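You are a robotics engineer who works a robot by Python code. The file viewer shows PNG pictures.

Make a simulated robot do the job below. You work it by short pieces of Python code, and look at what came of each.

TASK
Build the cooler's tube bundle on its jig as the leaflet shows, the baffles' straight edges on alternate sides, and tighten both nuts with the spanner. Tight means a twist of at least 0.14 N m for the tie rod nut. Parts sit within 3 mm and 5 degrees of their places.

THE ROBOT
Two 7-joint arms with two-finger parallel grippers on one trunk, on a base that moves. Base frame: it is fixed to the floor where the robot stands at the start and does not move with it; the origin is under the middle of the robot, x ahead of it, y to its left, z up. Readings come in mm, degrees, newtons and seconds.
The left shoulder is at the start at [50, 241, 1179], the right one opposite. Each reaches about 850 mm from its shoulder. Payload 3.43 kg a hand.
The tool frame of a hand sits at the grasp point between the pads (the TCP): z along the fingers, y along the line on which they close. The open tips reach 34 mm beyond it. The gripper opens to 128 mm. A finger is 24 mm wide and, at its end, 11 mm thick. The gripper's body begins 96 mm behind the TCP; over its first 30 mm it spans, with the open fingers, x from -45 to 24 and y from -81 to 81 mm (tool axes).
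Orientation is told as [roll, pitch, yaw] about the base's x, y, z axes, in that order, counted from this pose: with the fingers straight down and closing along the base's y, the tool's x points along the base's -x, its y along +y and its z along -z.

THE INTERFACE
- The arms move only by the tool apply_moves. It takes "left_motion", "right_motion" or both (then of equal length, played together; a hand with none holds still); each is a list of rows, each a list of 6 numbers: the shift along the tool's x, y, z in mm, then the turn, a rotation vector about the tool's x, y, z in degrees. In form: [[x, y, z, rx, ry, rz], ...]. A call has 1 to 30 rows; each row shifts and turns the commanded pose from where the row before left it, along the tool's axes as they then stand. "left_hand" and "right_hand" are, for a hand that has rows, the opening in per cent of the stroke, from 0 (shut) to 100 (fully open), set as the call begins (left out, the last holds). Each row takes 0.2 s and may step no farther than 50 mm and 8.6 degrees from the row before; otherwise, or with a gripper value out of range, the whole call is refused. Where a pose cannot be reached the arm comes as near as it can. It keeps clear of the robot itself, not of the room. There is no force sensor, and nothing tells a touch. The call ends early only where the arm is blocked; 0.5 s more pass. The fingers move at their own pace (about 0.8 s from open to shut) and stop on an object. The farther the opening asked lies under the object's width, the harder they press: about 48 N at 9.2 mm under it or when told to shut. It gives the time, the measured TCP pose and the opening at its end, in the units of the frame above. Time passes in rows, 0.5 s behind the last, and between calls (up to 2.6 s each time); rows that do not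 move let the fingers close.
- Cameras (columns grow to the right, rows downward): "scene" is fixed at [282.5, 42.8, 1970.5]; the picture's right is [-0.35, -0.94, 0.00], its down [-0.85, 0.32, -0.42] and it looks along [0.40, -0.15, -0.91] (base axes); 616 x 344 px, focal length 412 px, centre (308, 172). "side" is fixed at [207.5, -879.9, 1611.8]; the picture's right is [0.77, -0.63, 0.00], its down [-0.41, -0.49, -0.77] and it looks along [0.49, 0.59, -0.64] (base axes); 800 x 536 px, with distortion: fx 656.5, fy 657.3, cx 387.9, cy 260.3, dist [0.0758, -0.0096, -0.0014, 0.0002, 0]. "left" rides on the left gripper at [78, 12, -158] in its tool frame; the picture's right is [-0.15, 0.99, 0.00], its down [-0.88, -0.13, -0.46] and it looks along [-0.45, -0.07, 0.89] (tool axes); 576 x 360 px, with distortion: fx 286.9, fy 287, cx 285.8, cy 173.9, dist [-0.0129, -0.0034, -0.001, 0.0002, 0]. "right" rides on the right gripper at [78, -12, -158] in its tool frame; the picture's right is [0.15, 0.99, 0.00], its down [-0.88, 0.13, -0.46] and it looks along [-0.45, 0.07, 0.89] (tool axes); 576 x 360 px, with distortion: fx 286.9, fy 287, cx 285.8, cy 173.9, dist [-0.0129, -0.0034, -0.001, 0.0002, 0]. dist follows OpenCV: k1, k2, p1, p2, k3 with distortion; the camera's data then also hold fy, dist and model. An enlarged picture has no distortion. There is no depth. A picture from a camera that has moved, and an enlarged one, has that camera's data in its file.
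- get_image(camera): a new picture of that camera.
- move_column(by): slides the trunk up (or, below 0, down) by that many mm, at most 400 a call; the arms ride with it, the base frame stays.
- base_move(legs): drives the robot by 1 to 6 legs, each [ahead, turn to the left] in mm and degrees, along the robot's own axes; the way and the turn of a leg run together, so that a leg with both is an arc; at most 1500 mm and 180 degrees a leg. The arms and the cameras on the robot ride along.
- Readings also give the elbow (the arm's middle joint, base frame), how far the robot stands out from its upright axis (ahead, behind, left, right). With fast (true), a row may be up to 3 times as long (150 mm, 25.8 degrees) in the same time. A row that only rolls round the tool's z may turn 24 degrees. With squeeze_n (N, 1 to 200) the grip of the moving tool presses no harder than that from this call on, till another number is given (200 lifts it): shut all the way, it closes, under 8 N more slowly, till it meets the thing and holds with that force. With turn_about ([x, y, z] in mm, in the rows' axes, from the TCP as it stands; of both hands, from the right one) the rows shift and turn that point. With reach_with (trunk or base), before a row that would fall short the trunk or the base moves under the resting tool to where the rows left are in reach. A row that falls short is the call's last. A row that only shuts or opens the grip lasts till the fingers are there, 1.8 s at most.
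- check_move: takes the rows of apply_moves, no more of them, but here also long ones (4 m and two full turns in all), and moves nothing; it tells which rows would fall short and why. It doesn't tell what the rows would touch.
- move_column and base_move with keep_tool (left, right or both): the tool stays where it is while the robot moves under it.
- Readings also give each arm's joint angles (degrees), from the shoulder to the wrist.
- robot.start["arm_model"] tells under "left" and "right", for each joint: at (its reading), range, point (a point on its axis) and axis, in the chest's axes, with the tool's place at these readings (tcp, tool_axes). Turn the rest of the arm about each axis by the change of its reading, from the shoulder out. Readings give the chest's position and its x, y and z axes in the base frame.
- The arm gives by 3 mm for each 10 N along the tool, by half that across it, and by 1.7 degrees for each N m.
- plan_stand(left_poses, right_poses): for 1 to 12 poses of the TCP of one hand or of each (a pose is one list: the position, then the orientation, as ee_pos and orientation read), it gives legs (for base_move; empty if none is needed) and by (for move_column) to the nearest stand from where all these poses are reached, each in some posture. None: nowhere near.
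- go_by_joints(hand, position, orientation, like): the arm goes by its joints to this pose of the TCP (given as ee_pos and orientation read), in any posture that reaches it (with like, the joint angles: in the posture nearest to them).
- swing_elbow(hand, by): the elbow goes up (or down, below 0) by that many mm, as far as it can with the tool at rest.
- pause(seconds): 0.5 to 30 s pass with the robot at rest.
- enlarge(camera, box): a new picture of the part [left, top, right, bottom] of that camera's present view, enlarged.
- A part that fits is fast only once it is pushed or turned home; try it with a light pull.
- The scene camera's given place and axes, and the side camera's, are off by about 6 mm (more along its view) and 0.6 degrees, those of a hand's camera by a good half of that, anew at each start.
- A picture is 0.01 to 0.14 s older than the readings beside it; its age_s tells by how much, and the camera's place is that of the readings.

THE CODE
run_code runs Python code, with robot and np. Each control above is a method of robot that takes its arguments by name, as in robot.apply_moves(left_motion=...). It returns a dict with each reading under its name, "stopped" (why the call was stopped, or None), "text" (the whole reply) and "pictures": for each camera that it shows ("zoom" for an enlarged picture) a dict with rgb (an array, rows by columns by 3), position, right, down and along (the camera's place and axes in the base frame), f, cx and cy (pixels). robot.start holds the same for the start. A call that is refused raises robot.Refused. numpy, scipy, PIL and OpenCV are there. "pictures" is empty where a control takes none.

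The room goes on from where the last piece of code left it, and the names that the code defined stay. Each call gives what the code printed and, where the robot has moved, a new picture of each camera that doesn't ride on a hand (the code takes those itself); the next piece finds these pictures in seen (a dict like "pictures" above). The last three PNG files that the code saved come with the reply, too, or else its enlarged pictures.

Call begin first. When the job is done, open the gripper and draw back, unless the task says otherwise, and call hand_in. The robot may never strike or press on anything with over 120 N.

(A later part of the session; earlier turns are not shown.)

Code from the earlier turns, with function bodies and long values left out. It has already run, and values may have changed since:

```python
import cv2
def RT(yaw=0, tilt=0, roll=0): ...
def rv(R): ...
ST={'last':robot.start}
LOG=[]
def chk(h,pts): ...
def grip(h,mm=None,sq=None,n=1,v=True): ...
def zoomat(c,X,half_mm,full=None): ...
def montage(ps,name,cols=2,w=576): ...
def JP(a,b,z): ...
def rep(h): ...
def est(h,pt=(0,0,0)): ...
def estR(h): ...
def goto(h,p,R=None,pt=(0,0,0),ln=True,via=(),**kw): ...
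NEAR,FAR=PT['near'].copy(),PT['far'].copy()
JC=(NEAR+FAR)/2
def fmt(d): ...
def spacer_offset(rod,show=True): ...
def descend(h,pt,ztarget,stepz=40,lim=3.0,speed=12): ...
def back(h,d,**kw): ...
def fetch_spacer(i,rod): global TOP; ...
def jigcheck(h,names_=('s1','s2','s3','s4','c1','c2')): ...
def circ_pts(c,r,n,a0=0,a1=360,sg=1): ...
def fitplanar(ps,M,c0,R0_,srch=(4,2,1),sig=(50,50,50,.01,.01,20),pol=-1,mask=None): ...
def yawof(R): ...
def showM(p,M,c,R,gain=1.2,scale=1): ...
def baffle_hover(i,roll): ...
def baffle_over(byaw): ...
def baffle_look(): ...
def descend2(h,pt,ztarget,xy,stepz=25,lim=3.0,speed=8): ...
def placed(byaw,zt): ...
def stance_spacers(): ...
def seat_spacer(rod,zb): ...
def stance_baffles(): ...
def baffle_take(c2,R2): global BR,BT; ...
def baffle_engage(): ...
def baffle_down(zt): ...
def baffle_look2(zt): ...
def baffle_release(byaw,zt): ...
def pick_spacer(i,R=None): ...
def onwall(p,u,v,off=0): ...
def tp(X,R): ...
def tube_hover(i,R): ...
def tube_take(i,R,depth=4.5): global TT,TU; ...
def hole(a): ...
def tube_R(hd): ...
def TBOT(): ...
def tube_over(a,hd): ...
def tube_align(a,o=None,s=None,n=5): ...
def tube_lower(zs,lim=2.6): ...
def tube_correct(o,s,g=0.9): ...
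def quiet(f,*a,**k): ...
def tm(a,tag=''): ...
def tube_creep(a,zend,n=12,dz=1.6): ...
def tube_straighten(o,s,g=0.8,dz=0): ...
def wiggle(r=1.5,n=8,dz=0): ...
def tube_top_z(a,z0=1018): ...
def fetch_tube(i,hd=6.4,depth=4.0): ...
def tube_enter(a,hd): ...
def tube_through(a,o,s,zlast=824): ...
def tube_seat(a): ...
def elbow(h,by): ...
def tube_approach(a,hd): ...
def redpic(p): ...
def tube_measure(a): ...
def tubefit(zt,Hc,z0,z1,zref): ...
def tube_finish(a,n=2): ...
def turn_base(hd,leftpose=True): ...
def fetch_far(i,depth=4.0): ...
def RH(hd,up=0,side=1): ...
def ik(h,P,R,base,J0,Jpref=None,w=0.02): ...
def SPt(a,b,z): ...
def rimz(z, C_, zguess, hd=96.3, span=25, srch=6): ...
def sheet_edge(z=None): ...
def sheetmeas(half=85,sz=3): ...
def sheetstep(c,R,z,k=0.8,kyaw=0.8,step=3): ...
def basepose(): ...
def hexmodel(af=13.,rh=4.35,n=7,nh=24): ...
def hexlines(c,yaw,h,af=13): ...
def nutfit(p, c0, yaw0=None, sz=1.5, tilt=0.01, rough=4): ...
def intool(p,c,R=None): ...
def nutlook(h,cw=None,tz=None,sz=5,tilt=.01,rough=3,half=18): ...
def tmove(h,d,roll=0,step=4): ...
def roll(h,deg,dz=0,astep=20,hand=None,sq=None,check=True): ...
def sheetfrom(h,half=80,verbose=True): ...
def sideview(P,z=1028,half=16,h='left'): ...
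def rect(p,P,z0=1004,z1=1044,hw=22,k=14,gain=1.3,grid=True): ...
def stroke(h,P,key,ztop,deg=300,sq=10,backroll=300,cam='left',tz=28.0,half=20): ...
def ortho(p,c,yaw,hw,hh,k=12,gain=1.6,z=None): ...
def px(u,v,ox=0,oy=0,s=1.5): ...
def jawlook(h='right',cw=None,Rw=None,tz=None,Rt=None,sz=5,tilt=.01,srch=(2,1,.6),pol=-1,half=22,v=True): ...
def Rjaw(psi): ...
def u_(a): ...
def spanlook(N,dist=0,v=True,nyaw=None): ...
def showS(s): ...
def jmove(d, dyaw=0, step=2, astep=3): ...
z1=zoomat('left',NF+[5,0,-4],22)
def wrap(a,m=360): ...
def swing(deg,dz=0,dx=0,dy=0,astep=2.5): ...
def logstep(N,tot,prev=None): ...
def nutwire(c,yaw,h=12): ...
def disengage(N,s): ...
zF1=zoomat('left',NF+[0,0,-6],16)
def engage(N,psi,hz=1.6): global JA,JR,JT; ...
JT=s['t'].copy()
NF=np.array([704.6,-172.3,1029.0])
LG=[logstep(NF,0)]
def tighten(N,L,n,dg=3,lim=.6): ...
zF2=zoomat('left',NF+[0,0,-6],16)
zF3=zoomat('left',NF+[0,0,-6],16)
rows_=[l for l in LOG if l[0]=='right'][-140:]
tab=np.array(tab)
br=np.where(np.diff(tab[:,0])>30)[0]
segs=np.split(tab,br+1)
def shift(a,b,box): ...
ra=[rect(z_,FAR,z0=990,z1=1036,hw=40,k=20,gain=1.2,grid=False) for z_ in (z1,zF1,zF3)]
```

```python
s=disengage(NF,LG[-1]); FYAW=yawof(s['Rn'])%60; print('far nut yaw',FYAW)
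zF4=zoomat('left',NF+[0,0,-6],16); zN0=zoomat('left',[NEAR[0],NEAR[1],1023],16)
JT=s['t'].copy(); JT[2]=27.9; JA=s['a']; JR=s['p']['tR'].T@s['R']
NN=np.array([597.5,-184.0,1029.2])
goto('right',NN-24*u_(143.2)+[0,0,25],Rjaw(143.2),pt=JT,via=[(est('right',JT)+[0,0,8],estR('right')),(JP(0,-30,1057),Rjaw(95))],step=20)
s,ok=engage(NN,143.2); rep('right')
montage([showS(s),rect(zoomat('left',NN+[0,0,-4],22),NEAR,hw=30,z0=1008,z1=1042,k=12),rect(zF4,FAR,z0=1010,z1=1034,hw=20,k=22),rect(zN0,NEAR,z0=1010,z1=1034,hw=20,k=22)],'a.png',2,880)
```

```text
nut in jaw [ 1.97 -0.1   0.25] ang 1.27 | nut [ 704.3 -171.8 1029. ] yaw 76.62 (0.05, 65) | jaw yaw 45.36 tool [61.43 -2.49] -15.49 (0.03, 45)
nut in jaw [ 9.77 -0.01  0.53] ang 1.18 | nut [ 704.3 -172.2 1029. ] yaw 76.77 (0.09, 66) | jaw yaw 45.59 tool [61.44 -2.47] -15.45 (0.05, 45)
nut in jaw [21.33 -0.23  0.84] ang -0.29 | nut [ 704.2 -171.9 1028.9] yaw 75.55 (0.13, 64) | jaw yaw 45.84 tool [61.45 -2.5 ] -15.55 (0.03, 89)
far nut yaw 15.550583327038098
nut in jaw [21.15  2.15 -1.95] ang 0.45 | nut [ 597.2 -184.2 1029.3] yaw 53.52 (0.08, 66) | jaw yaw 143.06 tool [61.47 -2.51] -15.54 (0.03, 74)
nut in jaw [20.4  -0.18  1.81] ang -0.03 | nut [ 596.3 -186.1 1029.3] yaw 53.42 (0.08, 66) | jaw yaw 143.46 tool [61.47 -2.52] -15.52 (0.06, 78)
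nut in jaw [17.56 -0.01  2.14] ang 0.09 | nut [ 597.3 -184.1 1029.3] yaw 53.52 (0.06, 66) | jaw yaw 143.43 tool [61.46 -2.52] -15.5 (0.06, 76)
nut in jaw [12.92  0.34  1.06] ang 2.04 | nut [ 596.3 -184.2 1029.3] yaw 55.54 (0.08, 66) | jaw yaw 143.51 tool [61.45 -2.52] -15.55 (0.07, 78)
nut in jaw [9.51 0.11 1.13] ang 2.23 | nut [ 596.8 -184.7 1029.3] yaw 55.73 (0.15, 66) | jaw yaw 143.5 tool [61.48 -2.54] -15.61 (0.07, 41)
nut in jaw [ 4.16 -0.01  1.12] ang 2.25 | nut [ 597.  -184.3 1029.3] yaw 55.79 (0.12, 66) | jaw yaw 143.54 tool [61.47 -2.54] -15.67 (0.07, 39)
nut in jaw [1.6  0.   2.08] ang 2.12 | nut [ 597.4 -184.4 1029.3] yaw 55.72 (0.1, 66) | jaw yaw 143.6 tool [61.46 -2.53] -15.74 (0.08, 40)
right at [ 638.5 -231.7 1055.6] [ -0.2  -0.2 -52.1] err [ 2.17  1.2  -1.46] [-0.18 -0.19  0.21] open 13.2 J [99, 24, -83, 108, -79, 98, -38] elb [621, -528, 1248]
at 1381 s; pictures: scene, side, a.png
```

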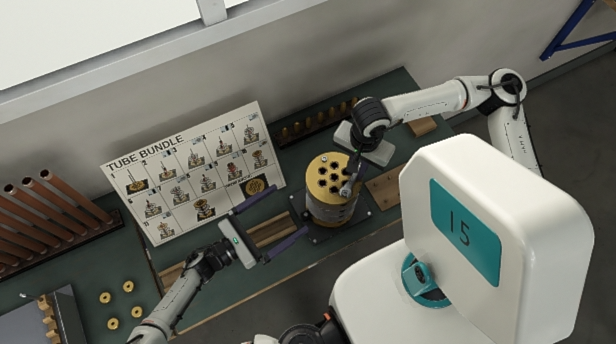

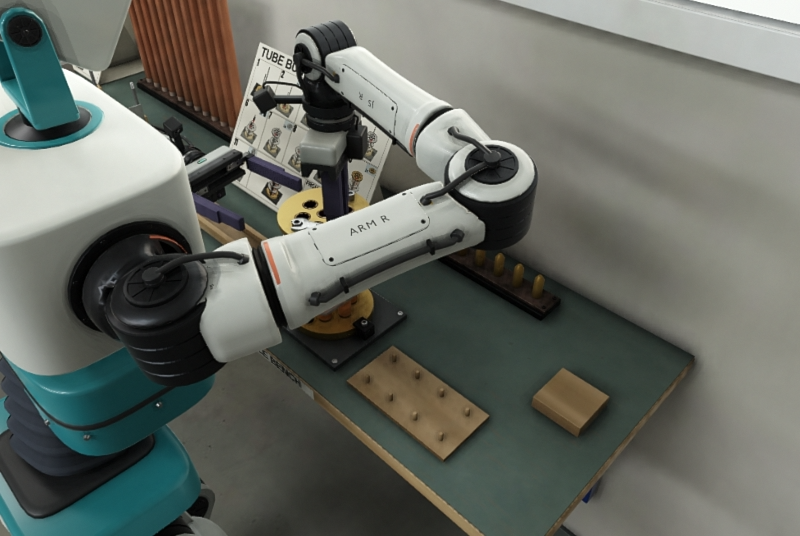

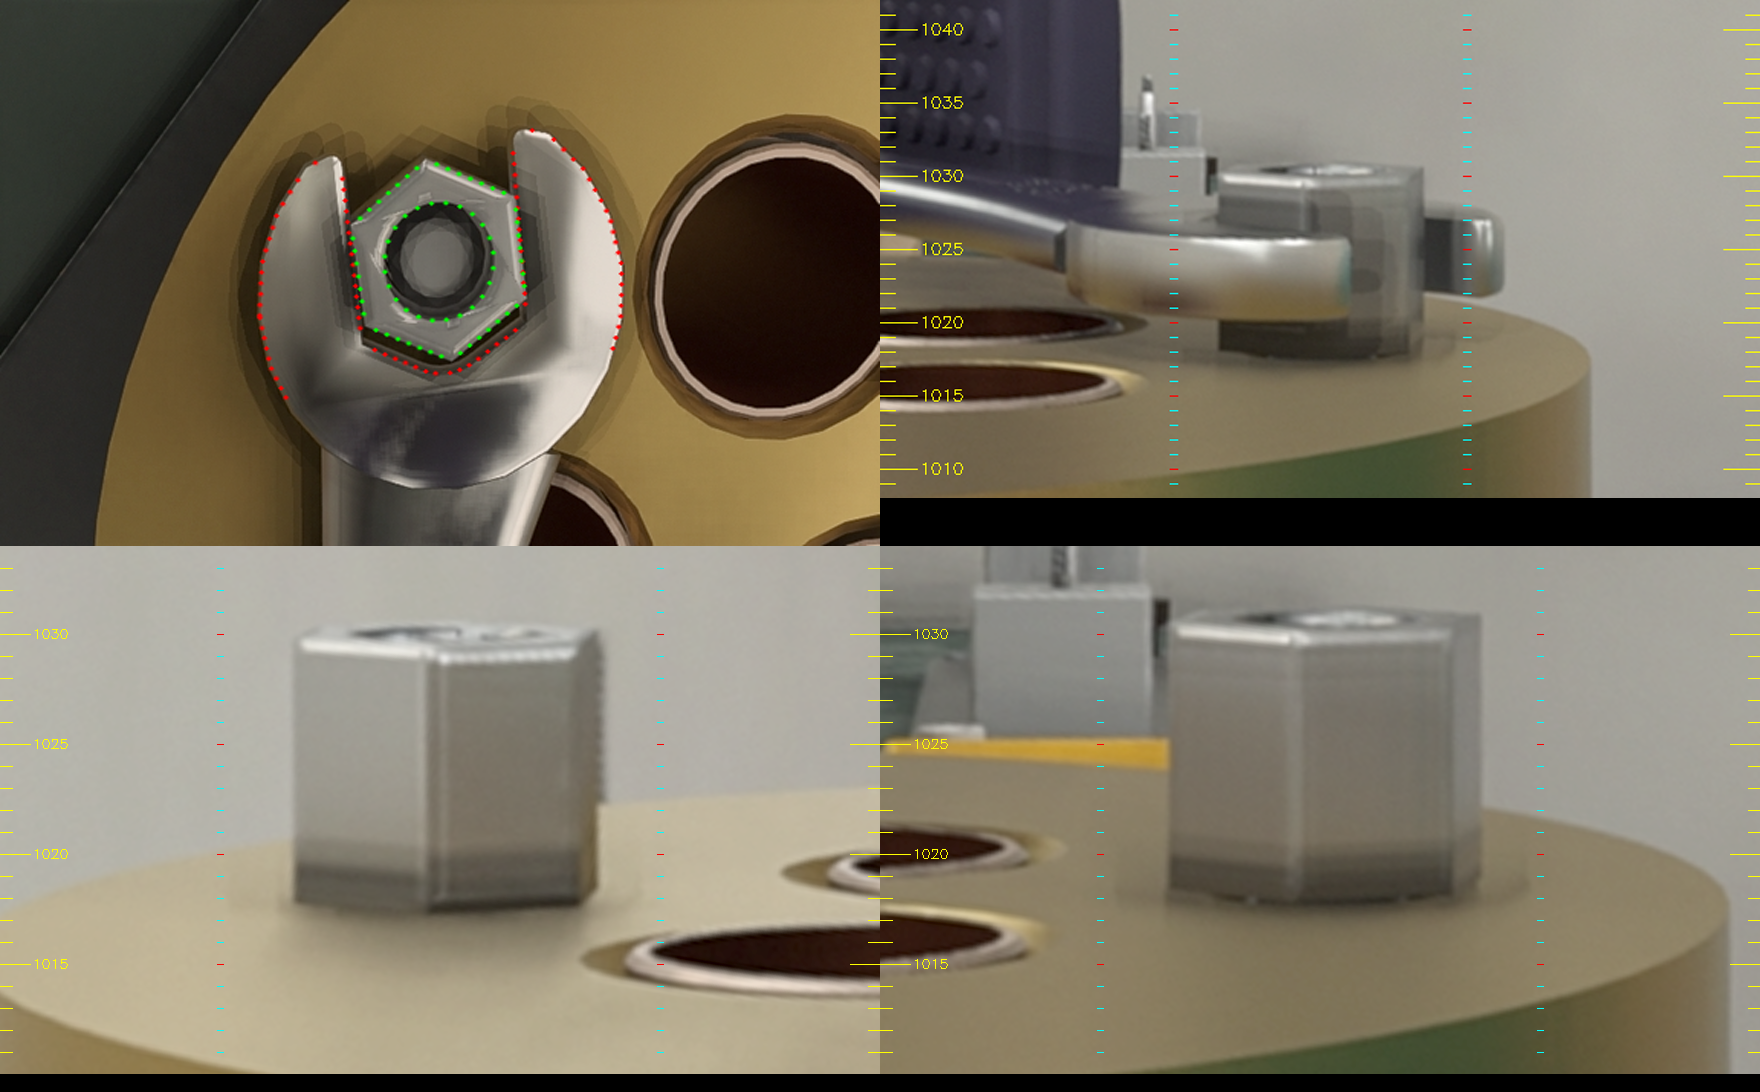

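```python
def tighten(N,L,n,dg=3,lim=.6,astep=1.5):
    t0=L[-1]['tot']; base=np.median([l['dth'] for l in L[:8]])
    for i in range(n):
        dx=np.clip((L[-1]['d'][0]-1.3)*.6,-.5,1.2); dz=np.clip((L[-1]['d'][2]-1.7)*.25,-.4,.4)
        swing(dg,dx=dx,dz=dz,astep=astep); t0+=dg
        L.append(logstep(N,t0,L[-1]))
        if L[-1]['dth']-base>lim or L[-1]['t'][1]<L[0]['t'][1]-.5: print('resist'); return True
    return False
chk('right',[(NN-JT[0]*u_(a_)+[0,0,26.5],RT(a_+180,0,0)) for a_ in (100,70,40,10,-20)])
LN=[logstep(NN,0)]
rs=tighten(NN,LN,9,dg=10,lim=.9,astep=2.5)
if not rs: rs=tighten(NN,LN,10,dg=5,lim=.9,astep=2.5)
rep('right')
montage([showS(LN[-1]),rect(zoomat('left',NN+[0,0,-4],22),NEAR,hw=30,z0=1008,z1=1042,k=12)],'a.png',2,880)
```

```text
every row is in reach
   0.0 lagyaw -0.06 lag(tool) [-0.9  0.6  0.5] jawtool y -2.53 x 61.46 a -15.77 | nut-in-jaw [1.6  0.01 2.08] da 2.14 nutyaw 55.77 nut [ 597.4 -184.4]
  10.0 lagyaw -0.07 lag(tool) [-0.3  0.4  0.6] jawtool y -2.53 x 61.44 a -15.82 | nut-in-jaw [ 0.87 -0.01  1.78] da 2.90 nutyaw 46.56 nut [ 597.4 -184.3]
  20.0 lagyaw -0.09 lag(tool) [0.3 0.4 0.4] jawtool y -2.55 x 61.51 a -15.21 | nut-in-jaw [1.22 0.03 1.32] da 3.48 nutyaw 36.51 nut [ 596.9 -183.7]
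  30.0 lagyaw  0.37 lag(tool) [-0.4  0.8 -1.5] jawtool y -2.57 x 61.46 a -15.76 | nut-in-jaw [ 1.04 -0.01 -0.13] da 2.42 nutyaw 26.47 nut [ 597.1 -184.8]
  40.0 lagyaw  0.16 lag(tool) [-0.2  0.7  0.4] jawtool y -2.59 x 61.48 a -15.60 | nut-in-jaw [ 1.5  -0.02  1.66] da 3.20 nutyaw 16.87 nut [ 597.2 -184. ]
  50.0 lagyaw -0.10 lag(tool) [-0.7  0.4  0.3] jawtool y -2.56 x 61.46 a -15.55 | nut-in-jaw [2.05 0.01 2.08] da 2.79 nutyaw 6.15 nut [ 597.1 -184.1]
  60.0 lagyaw  0.09 lag(tool) [-0.2  1.4 -0.3] jawtool y -2.58 x 61.47 a -15.59 | nut-in-jaw [ 0.91 -0.01  1.16] da 2.81 nutyaw 56.41 nut [ 597.9 -184.6]
  70.0 lagyaw -0.04 lag(tool) [ 0.2 -0.   0.6] jawtool y -2.56 x 61.47 a -15.47 | nut-in-jaw [0.95 0.04 2.07] da 2.91 nutyaw 46.26 nut [ 596.9 -183.8]
  80.0 lagyaw -0.02 lag(tool) [ 0.2  0.8 -0.1] jawtool y -2.56 x 61.45 a -15.66 | nut-in-jaw [1.14 0.05 1.44] da 2.42 nutyaw 35.97 nut [ 597.4 -184.3]
  90.0 lagyaw -0.08 lag(tool) [-0.4  1.2 -0.8] jawtool y -2.55 x 61.45 a -15.61 | nut-in-jaw [1.15 0.   0.55] da 3.37 nutyaw 26.82 nut [ 597.3 -185.4]
  95.0 lagyaw -0.15 lag(tool) [ 0.3  0.7 -2.5] jawtool y -2.53 x 61.45 a -15.62 | nut-in-jaw [ 1.14 -0.01 -0.68] da 2.91 nutyaw 21.30 nut [ 597.6 -184.8]
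 100.0 lagyaw  0.10 lag(tool) [ 0.   0.7 -0.4] jawtool y -2.53 x 61.45 a -15.61 | nut-in-jaw [1.48 0.07 1.89] da 2.90 nutyaw 16.53 nut [ 597.2 -184.5]
 105.0 lagyaw  0.09 lag(tool) [-0.1  0.8 -0.9] jawtool y -2.53 x 61.45 a -15.62 | nut-in-jaw [1.56 0.07 1.8 ] da 3.09 nutyaw 11.72 nut [ 597.1 -184.7]
 110.0 lagyaw  0.24 lag(tool) [-0.1  0.5  0.2] jawtool y -2.53 x 61.47 a -15.53 | nut-in-jaw [1.68 0.09 2.35] da 3.32 nutyaw 7.01 nut [ 597.4 -184. ]
 115.0 lagyaw  0.17 lag(tool) [0.  0.5 0.1] jawtool y -2.54 x 61.47 a -15.71 | nut-in-jaw [1.71 0.05 2.04] da 3.31 nutyaw 2.12 nut [ 597.9 -184. ]
 120.0 lagyaw  0.05 lag(tool) [-1.   0.9  0.2] jawtool y -2.55 x 61.47 a -15.70 | nut-in-jaw [1.71 0.04 2.16] da 3.12 nutyaw 56.79 nut [ 597.1 -184.6]
 125.0 lagyaw  0.09 lag(tool) [-0.5  1.  -0.6] jawtool y -2.55 x 61.46 a -15.75 | nut-in-jaw [1.58 0.04 1.71] da 3.01 nutyaw 51.77 nut [ 597.4 -184.5]
 130.0 lagyaw -0.13 lag(tool) [-0.8  1.1  0.5] jawtool y -2.55 x 61.47 a -15.73 | nut-in-jaw [1.57 0.06 2.7 ] da 3.05 nutyaw 46.56 nut [ 597.4 -184.9]
 135.0 lagyaw -0.30 lag(tool) [-0.5  0.7  0.8] jawtool y -2.54 x 61.46 a -15.66 | nut-in-jaw [1.49 0.06 2.47] da 3.09 nutyaw 41.37 nut [ 597.8 -184.7]
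 140.0 lagyaw -0.20 lag(tool) [-0.6  0.4  0.2] jawtool y -2.52 x 61.46 a -15.66 | nut-in-jaw [1.34 0.03 1.8 ] da 2.99 nutyaw 36.37 nut [ 597.6 -184.2]
right at [ 536.5 -173.7 1054.5] [  0.   -0.1 167.8] err [ 1.16  0.8  -2.35] [-0.2   0.2   0.11] open 13.2 J [115, 12, -93, 117, -67, 81, 119] elb [605, -464, 1330]
at 1399 s; pictures: scene, side, a.png
```

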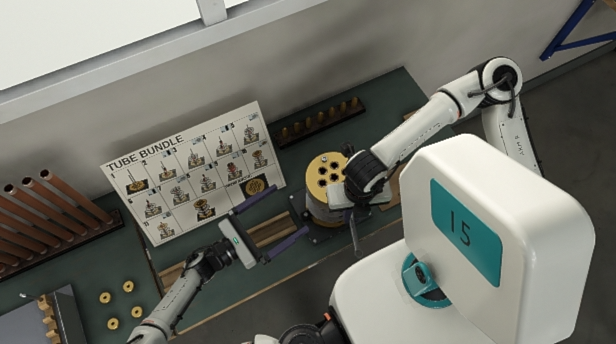

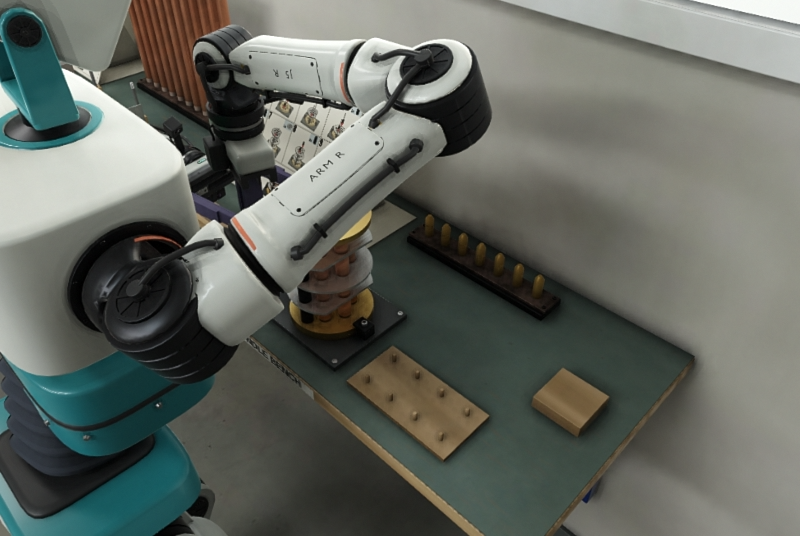

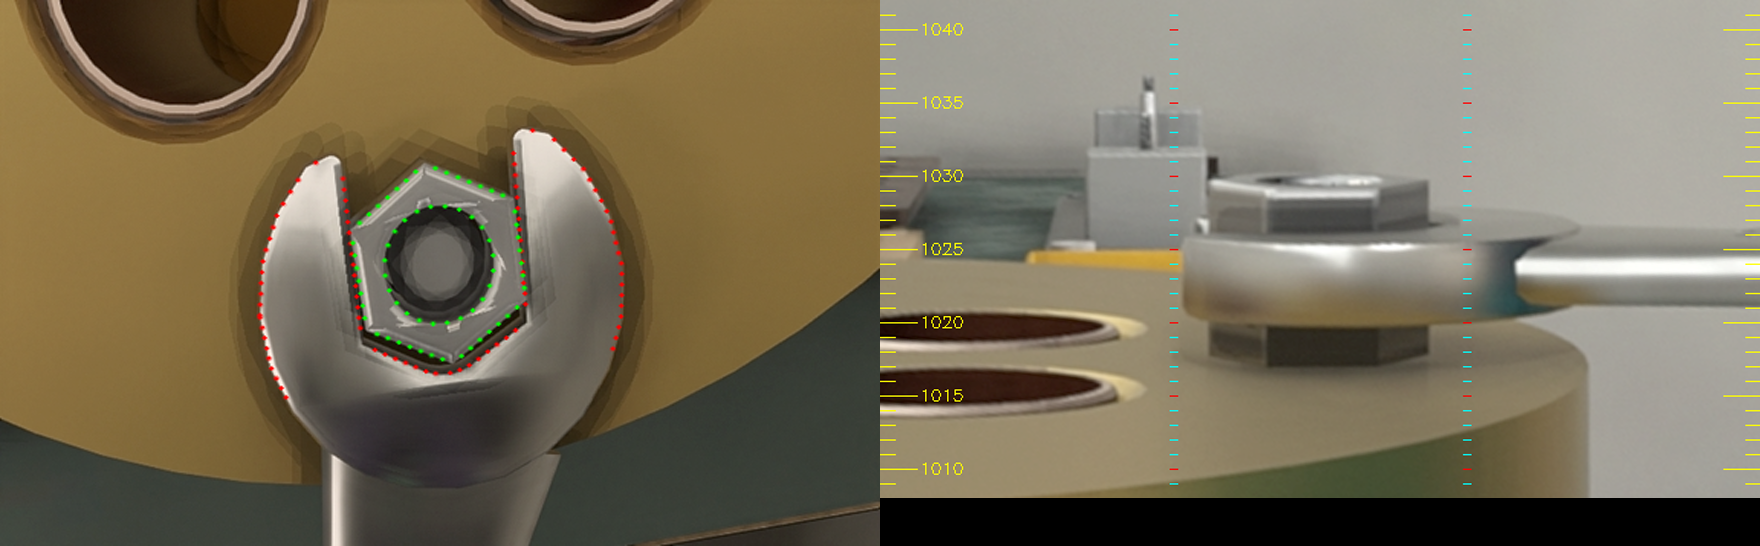

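```python
s=disengage(NN,LN[-1]); NYAW=yawof(s['Rn'])%60; print('near nut yaw',NYAW)
zN1=zoomat('left',[NEAR[0],NEAR[1],1023],16)
s,ok=engage(NN,NYAW+90)
if ok:
    LM=[logstep(NN,0)]
    rs=tighten(NN,LM,8,dg=6,lim=.8,astep=2)
    if not rs: rs=tighten(NN,LM,18,dg=4,lim=.8,astep=2)
    s=LM[-1]
rep('right')
montage([showS(s),rect(zoomat('left',NN+[0,0,-4],22),NEAR,hw=30,z0=1008,z1=1042,k=12)],'a.png',2,880)
```

```text
nut in jaw [ 0.84 -0.07  1.39] ang 1.24 | nut [ 597.9 -184.6 1029.2] yaw 37.03 (0.06, 66) | jaw yaw 5.79 tool [61.46 -2.55] -15.65 (0.05, 33)
nut in jaw [ 8.03 -0.04  1.96] ang 0.24 | nut [ 598.  -185.  1029.2] yaw 36.45 (0.03, 66) | jaw yaw 6.21 tool [61.48 -2.53] -15.61 (0.05, 34)
nut in jaw [19.13 -0.06 -0.11] ang 0.3 | nut [ 596.4 -184.7 1029.2] yaw 36.52 (0.08, 66) | jaw yaw 6.22 tool [61.47 -2.54] -15.53 (0.04, 71)
near nut yaw 36.52283437280533
nut in jaw [22.57  1.04 -4.28] ang -0.07 | nut [ 596.9 -184.1 1029.2] yaw 36.46 (0.06, 64) | jaw yaw 126.52 tool [61.52 -2.52] -15.7 (0.06, 71)
nut in jaw [20.96  0.2   2.94] ang -0.04 | nut [ 596.7 -184.1 1029.2] yaw 36.35 (0.05, 66) | jaw yaw 126.39 tool [61.5  -2.54] -15.51 (0.06, 85)
nut in jaw [16.79 -0.13  1.5 ] ang 0.06 | nut [ 595.8 -183.8 1029.2] yaw 36.38 (0.04, 66) | jaw yaw 126.31 tool [61.49 -2.54] -15.52 (0.06, 87)
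nut in jaw [13.1   0.1   1.71] ang -0.02 | nut [ 597.2 -184.9 1029.2] yaw 36.34 (0.05, 66) | jaw yaw 126.35 tool [61.48 -2.54] -15.53 (0.06, 85)
nut in jaw [8.97 0.22 2.43] ang -0.46 | nut [ 597.1 -183.3 1029.2] yaw 36.36 (0.05, 66) | jaw yaw 126.81 tool [61.49 -2.57] -15.88 (0.1, 44)
nut in jaw [4.6  0.16 1.99] ang -0.25 | nut [ 597.1 -184.6 1029.2] yaw 36.59 (0.05, 65) | jaw yaw 126.84 tool [61.48 -2.58] -15.82 (0.08, 45)
nut in jaw [1.48 0.25 2.87] ang -0.45 | nut [ 597.6 -183.9 1029.2] yaw 36.48 (0.05, 65) | jaw yaw 126.94 tool [61.48 -2.58] -15.83 (0.08, 44)
   0.0 lagyaw  0.30 lag(tool) [-0.9  1.8  1.8] jawtool y -2.58 x 61.47 a -15.79 | nut-in-jaw [1.48 0.25 2.87] da -0.39 nutyaw 36.50 nut [ 597.6 -183.9]
   6.0 lagyaw  0.22 lag(tool) [-1.8  1.1  0.2] jawtool y -2.63 x 61.52 a -15.71 | nut-in-jaw [ 1.46 -0.01  1.03] da 2.92 nutyaw 33.65 nut [ 597.4 -184.8]
  12.0 lagyaw -0.29 lag(tool) [-1.8  0.5  1.2] jawtool y -2.65 x 61.55 a -15.62 | nut-in-jaw [1.44 0.02 2.08] da 3.40 nutyaw 27.53 nut [ 597.3 -184.7]
  18.0 lagyaw -0.22 lag(tool) [-1.7  0.8  0.7] jawtool y -2.63 x 61.53 a -15.65 | nut-in-jaw [ 1.36 -0.01  1.53] da 3.35 nutyaw 21.58 nut [ 597.4 -184.7]
  24.0 lagyaw -0.12 lag(tool) [-2.   1.2  1.3] jawtool y -2.62 x 61.52 a -15.40 | nut-in-jaw [1.33 0.01 1.94] da 3.67 nutyaw 15.76 nut [ 597.5 -185.1]
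  30.0 lagyaw -0.12 lag(tool) [-0.2  1.4  1.4] jawtool y -2.60 x 61.53 a -15.50 | nut-in-jaw [1.32 0.03 2.15] da 3.47 nutyaw 9.65 nut [ 597.8 -183.5]
  36.0 lagyaw  0.14 lag(tool) [-1.3  1.3  1.5] jawtool y -2.61 x 61.51 a -15.62 | nut-in-jaw [1.34 0.05 2.23] da 3.25 nutyaw 3.82 nut [ 597.  -184.5]
  42.0 lagyaw -0.16 lag(tool) [-1.4  1.8  0.8] jawtool y -2.63 x 61.49 a -15.72 | nut-in-jaw [ 1.32 -0.03  1.05] da 3.43 nutyaw 57.79 nut [ 597.7 -184.8]
  48.0 lagyaw  0.02 lag(tool) [-0.7  2.   0.4] jawtool y -2.62 x 61.49 a -15.67 | nut-in-jaw [ 1.31 -0.    1.12] da 3.39 nutyaw 51.88 nut [ 597.8 -184.5]
  52.0 lagyaw -0.00 lag(tool) [-1.   1.4  0.2] jawtool y -2.62 x 61.49 a -15.53 | nut-in-jaw [ 1.28 -0.    1.17] da 3.56 nutyaw 47.90 nut [ 597.1 -184.6]
  56.0 lagyaw  0.08 lag(tool) [-0.5  1.8  0.6] jawtool y -2.62 x 61.51 a -15.49 | nut-in-jaw [1.28 0.03 1.38] da 3.56 nutyaw 43.94 nut [ 597.6 -184.2]
  60.0 lagyaw  0.11 lag(tool) [-0.6  1.5  1.2] jawtool y -2.70 x 61.50 a -15.69 | nut-in-jaw [1.34 0.05 1.88] da 3.51 nutyaw 40.11 nut [ 597.1 -184. ]
  64.0 lagyaw  0.19 lag(tool) [-0.8  2.4  1.8] jawtool y -2.69 x 61.50 a -15.66 | nut-in-jaw [1.38 0.07 2.3 ] da 3.55 nutyaw 36.21 nut [ 597.6 -184.6]
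  68.0 lagyaw  0.18 lag(tool) [-0.8  2.2  0.1] jawtool y -2.69 x 61.50 a -15.69 | nut-in-jaw [1.27 0.02 1.15] da 3.52 nutyaw 32.19 nut [ 597.2 -184.8]
  72.0 lagyaw -0.36 lag(tool) [-0.6  0.9  1.2] jawtool y -2.67 x 61.50 a -15.66 | nut-in-jaw [1.37 0.06 1.87] da 3.59 nutyaw 27.69 nut [ 596.9 -184. ]
  76.0 lagyaw -0.28 lag(tool) [-0.9  1.7  0.8] jawtool y -2.66 x 61.50 a -15.71 | nut-in-jaw [1.37 0.04 1.64] da 3.59 nutyaw 23.83 nut [ 597.1 -184.8]
  80.0 lagyaw -0.02 lag(tool) [0.5 3.  0.7] jawtool y -2.65 x 61.50 a -15.66 | nut-in-jaw [1.38 0.06 1.55] da 3.55 nutyaw 20.00 nut [ 598.6 -184.9]
  84.0 lagyaw -0.38 lag(tool) [-0.6  0.6  1.5] jawtool y -2.64 x 61.50 a -15.68 | nut-in-jaw [1.44 0.09 2.4 ] da 3.53 nutyaw 15.64 nut [ 596.7 -183.7]
  88.0 lagyaw -0.06 lag(tool) [-0.8  1.7  0.9] jawtool y -2.63 x 61.51 a -15.71 | nut-in-jaw [1.34 0.06 1.52] da 3.60 nutyaw 12.07 nut [ 596.8 -184.5]
  92.0 lagyaw  0.12 lag(tool) [-0.7  2.4  1.1] jawtool y -2.64 x 61.50 a -15.63 | nut-in-jaw [1.4  0.09 1.95] da 3.66 nutyaw 8.21 nut [ 596.9 -184.9]
  96.0 lagyaw -0.31 lag(tool) [-1.   1.4  0.3] jawtool y -2.64 x 61.51 a -15.71 | nut-in-jaw [1.38 0.04 1.17] da 3.56 nutyaw 3.77 nut [ 596.4 -184.4]
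 100.0 lagyaw -0.19 lag(tool) [0.2 1.7 0.5] jawtool y -2.62 x 61.52 a -15.73 | nut-in-jaw [1.36 0.05 1.25] da 3.38 nutyaw 59.73 nut [ 597.7 -184.4]
 104.0 lagyaw -0.25 lag(tool) [0.3 1.5 0.9] jawtool y -2.64 x 61.52 a -15.83 | nut-in-jaw [1.45 0.03 1.65] da 3.39 nutyaw 55.78 nut [ 597.9 -184.2]
 108.0 lagyaw -0.33 lag(tool) [-0.6  2.5  0.4] jawtool y -2.57 x 61.53 a -15.66 | nut-in-jaw [1.38 0.04 1.28] da 3.52 nutyaw 51.66 nut [ 596.9 -185.5]
 112.0 lagyaw -0.08 lag(tool) [0.4 1.7 0.6] jawtool y -2.55 x 61.53 a -15.70 | nut-in-jaw [1.4  0.04 1.61] da 3.59 nutyaw 48.02 nut [ 597.8 -184.5]
 116.0 lagyaw  0.05 lag(tool) [1.2 1.8 0.4] jawtool y -2.56 x 61.53 a -15.64 | nut-in-jaw [1.4  0.06 1.63] da 3.47 nutyaw 43.96 nut [ 598.5 -184.5]
 120.0 lagyaw  0.01 lag(tool) [-0.3  1.5  1. ] jawtool y -2.55 x 61.53 a -15.60 | nut-in-jaw [1.45 0.07 2.26] da 3.53 nutyaw 39.95 nut [ 597.1 -184.1]
right at [ 535.1 -176.2 1055.4] [ -0.2   0.  170.9] err [ 1.37 -0.15 -1.42] [-0.06  0.13  0.26] open 13.2 J [111, 13, -89, 117, -69, 86, 118] elb [613, -468, 1304]
at 1443 s; pictures: scene, side, a.png
```

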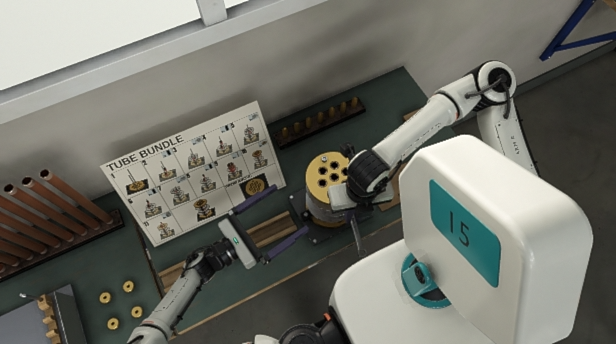

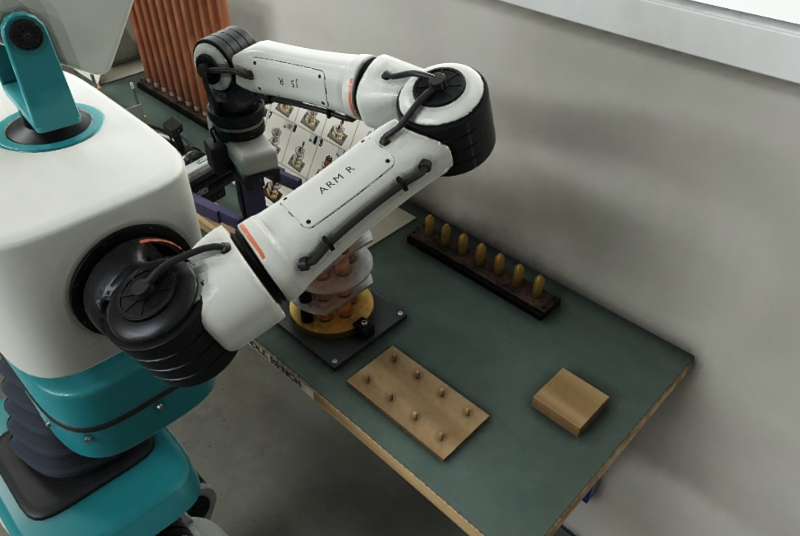

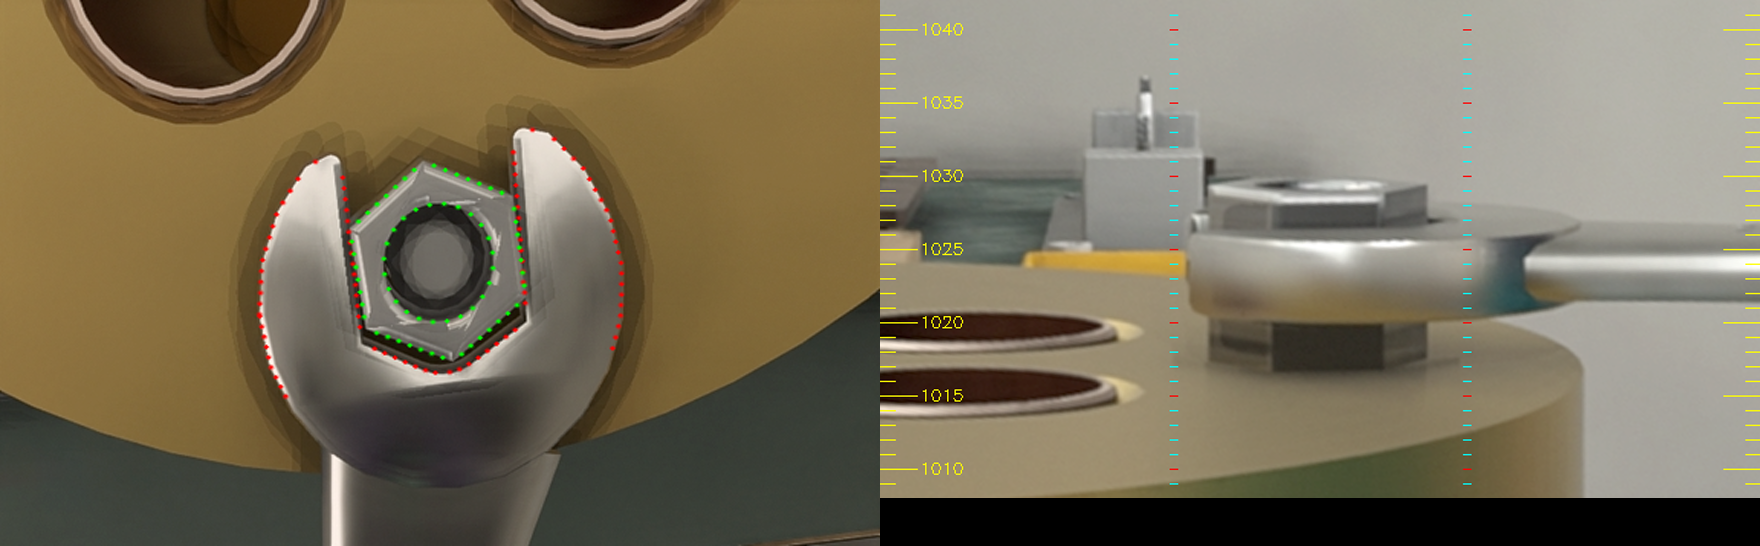

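```python
rs=tighten(NN,LM,4,dg=4,lim=.8,astep=2)
s=disengage(NN,LM[-1]); NYAW=yawof(s['Rn'])%60; print('near nut yaw',NYAW)
zN2=zoomat('left',[NEAR[0],NEAR[1],1023],16)
s,ok=engage(NN,NYAW+150); rep('right')
montage([showS(s),zoomat('left',[JC[0],JC[1],1025],50),rect(zN0,NEAR,z0=1010,z1=1034,hw=30,k=15),rect(zN2,NEAR,z0=1010,z1=1034,hw=30,k=15)],'a.png',2,880)
```

```text
124.0 lagyaw -0.31 lag(tool) [0.6 1.  1.1] jawtool y -2.58 x 61.53 a -15.68 | nut-in-jaw [1.43 0.07 2.39] da 3.37 nutyaw 35.55 nut [ 597.9 -184.1]
 128.0 lagyaw  0.03 lag(tool) [0.3 1.3 0.1] jawtool y -2.59 x 61.53 a -15.61 | nut-in-jaw [1.35 0.02 1.35] da 3.45 nutyaw 31.89 nut [ 597.5 -184. ]
 132.0 lagyaw -0.06 lag(tool) [0.2 1.7 0.9] jawtool y -2.60 x 61.52 a -15.54 | nut-in-jaw [1.42 0.05 2.21] da 3.49 nutyaw 27.78 nut [ 597.3 -184.4]
 136.0 lagyaw -0.00 lag(tool) [0.5 2.  0.8] jawtool y -2.60 x 61.52 a -15.57 | nut-in-jaw [1.41 0.05 2.16] da 3.48 nutyaw 23.86 nut [ 597.3 -184.7]
nut in jaw [ 0.86 -0.06  1.54] ang 0.98 | nut [ 597.1 -184.6 1029.2] yaw 24.17 (0.05, 66) | jaw yaw -6.82 tool [61.52 -2.61] -15.57 (0.04, 31)
nut in jaw [ 8.79 -0.12  0.67] ang 0.52 | nut [ 597.2 -184.6 1029.3] yaw 23.96 (0.05, 66) | jaw yaw -6.56 tool [61.54 -2.58] -15.56 (0.04, 30)
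nut in jaw [21.2  -0.93  1.46] ang 0.78 | nut [ 598.7 -184.6 1029.2] yaw 24.18 (0.07, 65) | jaw yaw -6.6 tool [61.51 -2.57] -15.35 (0.04, 61)
near nut yaw 24.18058616716495
nut in jaw [22.38  1.08 -1.76] ang -0.59 | nut [ 597.6 -184.7 1029.2] yaw 23.97 (0.05, 64) | jaw yaw 174.56 tool [61.55 -2.55] -15.82 (0.09, 63)
nut in jaw [20.78  0.94 -0.43] ang -0.01 | nut [ 597.7 -184.4 1029.2] yaw 24.02 (0.04, 64) | jaw yaw 174.03 tool [61.55 -2.54] -15.79 (0.08, 65)
nut in jaw [16.57 -0.14  1.5 ] ang 0.13 | nut [ 596.4 -184.9 1029.2] yaw 24.03 (0.04, 66) | jaw yaw 173.89 tool [61.54 -2.57] -15.59 (0.1, 74)
nut in jaw [14.66 -0.31  1.21] ang 0.28 | nut [ 596.4 -183.8 1029.2] yaw 24.01 (0.04, 66) | jaw yaw 173.73 tool [61.54 -2.56] -15.6 (0.11, 72)
nut in jaw [ 8.22 -0.01  1.56] ang 0.36 | nut [ 597.3 -184.9 1029.3] yaw 23.98 (0.06, 66) | jaw yaw 173.62 tool [61.52 -2.46] -15.54 (0.07, 27)
nut in jaw [ 4.19 -0.03  1.66] ang 0.25 | nut [ 596.6 -184.  1029.2] yaw 23.98 (0.03, 66) | jaw yaw 173.72 tool [61.56 -2.51] -15.61 (0.09, 30)
nut in jaw [ 0.92 -0.09  0.87] ang 0.65 | nut [ 596.1 -184.7 1029.2] yaw 24.13 (0.07, 66) | jaw yaw 173.48 tool [61.57 -2.5 ] -15.51 (0.08, 30)
right at [ 655.3 -206.  1056.2] [  0.3   0.2 -22. ] err [ 0.93 -1.4  -1.58] [ 0.45  0.09 -0.17] open 13.2 J [97, 19, -81, 102, -81, 99, -70] elb [624, -500, 1240]
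at 1470 s; pictures: scene, side, a.png
```

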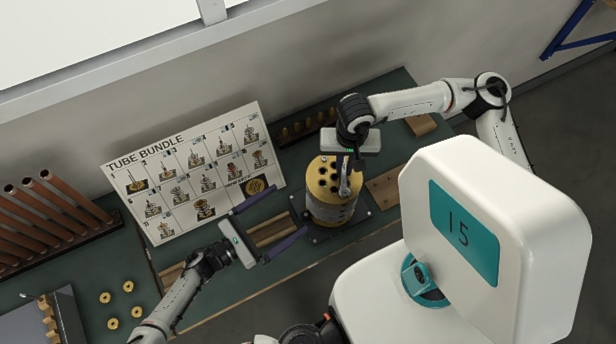

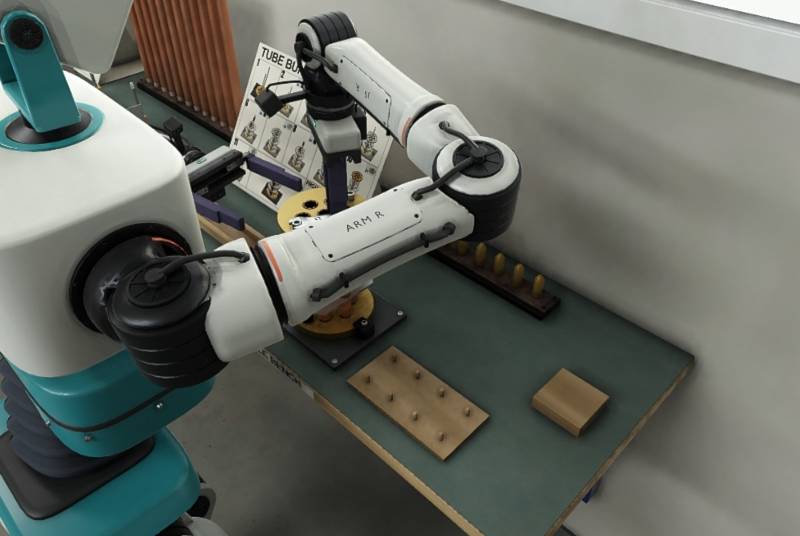

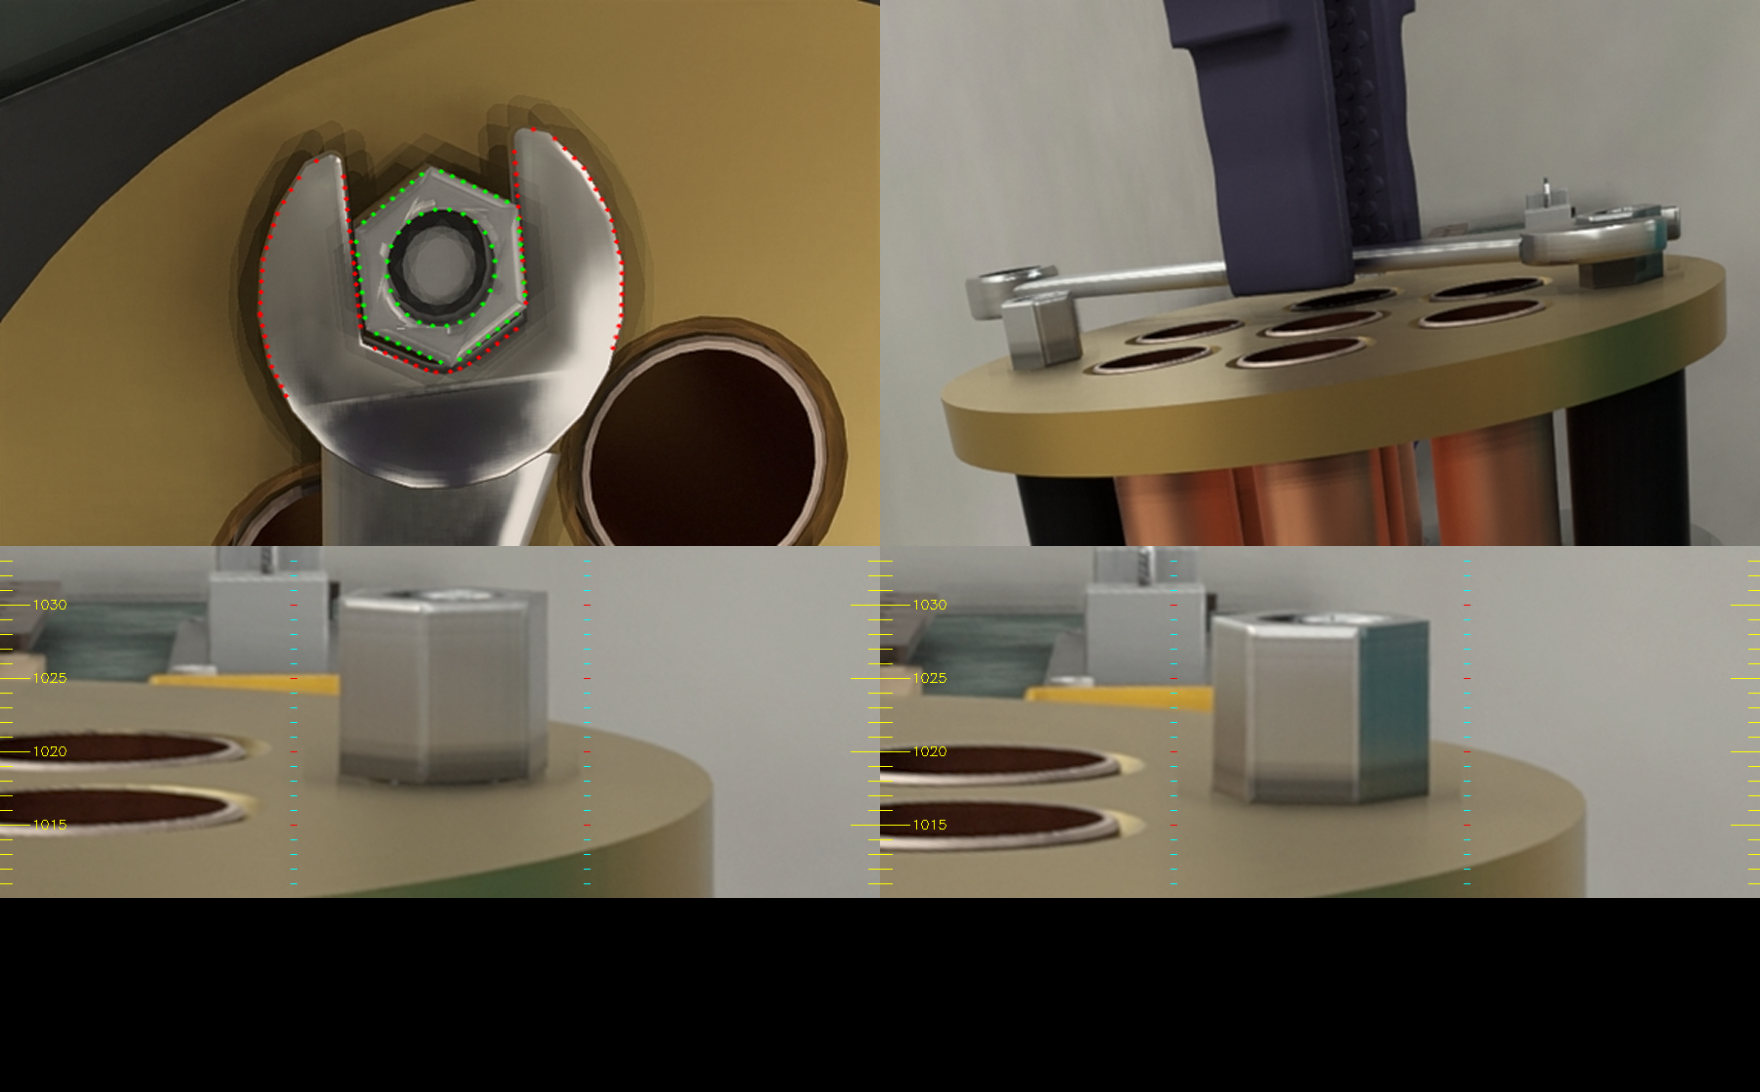

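```python
def gstep(N,L,dg,astep=1):
    if dg: swing(dg,astep=astep)
    s=logstep(N,L[-1]['tot']+dg,L[-1]); s['op']=ST['right_opening']; print('        opening',s['op'],'jaw z',round(s['t'][2],2)); L.append(s); return s
LQ=[logstep(NN,0)]
grip('right',0,sq=3,n=3)
gstep(NN,LQ,0)
for dg in (3,2,2,2):
    s=gstep(NN,LQ,dg)
    if s['op']>15.5: break
montage([showS(s),zoomat('left',[JC[0],JC[1],1025],50),zoomat('right',est('right',[0,0,30]),18)],'a.png',2,880)
```

```text
0.0 lagyaw -0.25 lag(tool) [ 0.7 -1.  -1.6] jawtool y -2.50 x 61.57 a -15.58 | nut-in-jaw [ 0.92 -0.1   0.87] da 0.62 nutyaw 24.17 nut [ 596.1 -184.7]
right opening 13.8
   0.0 lagyaw -0.17 lag(tool) [ 0.8 -1.1 -1.5] jawtool y -1.91 x 61.57 a -14.62 | nut-in-jaw [ 0.96 -0.04  1.28] da 1.17 nutyaw 23.85 nut [ 596.2 -184.5]
        opening 13.8 jaw z 27.89
   3.0 lagyaw  0.21 lag(tool) [ 0.5 -0.5  0. ] jawtool y -1.89 x 61.52 a -14.77 | nut-in-jaw [1.11 0.19 2.57] da 3.06 nutyaw 23.26 nut [ 596.4 -184.5]
        opening 13.8 jaw z 27.89
   5.0 lagyaw  0.24 lag(tool) [-0.  0.  0.] jawtool y -2.80 x 61.35 a -15.98 | nut-in-jaw [1.15 0.2  2.62] da 3.32 nutyaw 22.76 nut [ 596.9 -185.1]
        opening 13.8 jaw z 27.89
   7.0 lagyaw  0.17 lag(tool) [ 0.5  0.3 -0.8] jawtool y -2.85 x 61.38 a -16.29 | nut-in-jaw [1.03 0.08 1.8 ] da 2.95 nutyaw 20.64 nut [ 596.6 -184.4]
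        opening 13.8 jaw z 27.88
   9.0 lagyaw  0.21 lag(tool) [ 0.3  0.4 -0.6] jawtool y -2.91 x 61.49 a -15.29 | nut-in-jaw [0.94 0.11 2.08] da 4.12 nutyaw 18.84 nut [ 596.9 -184.5]
        opening 13.8 jaw z 27.88
at 1474 s; pictures: scene, side, a.png
```

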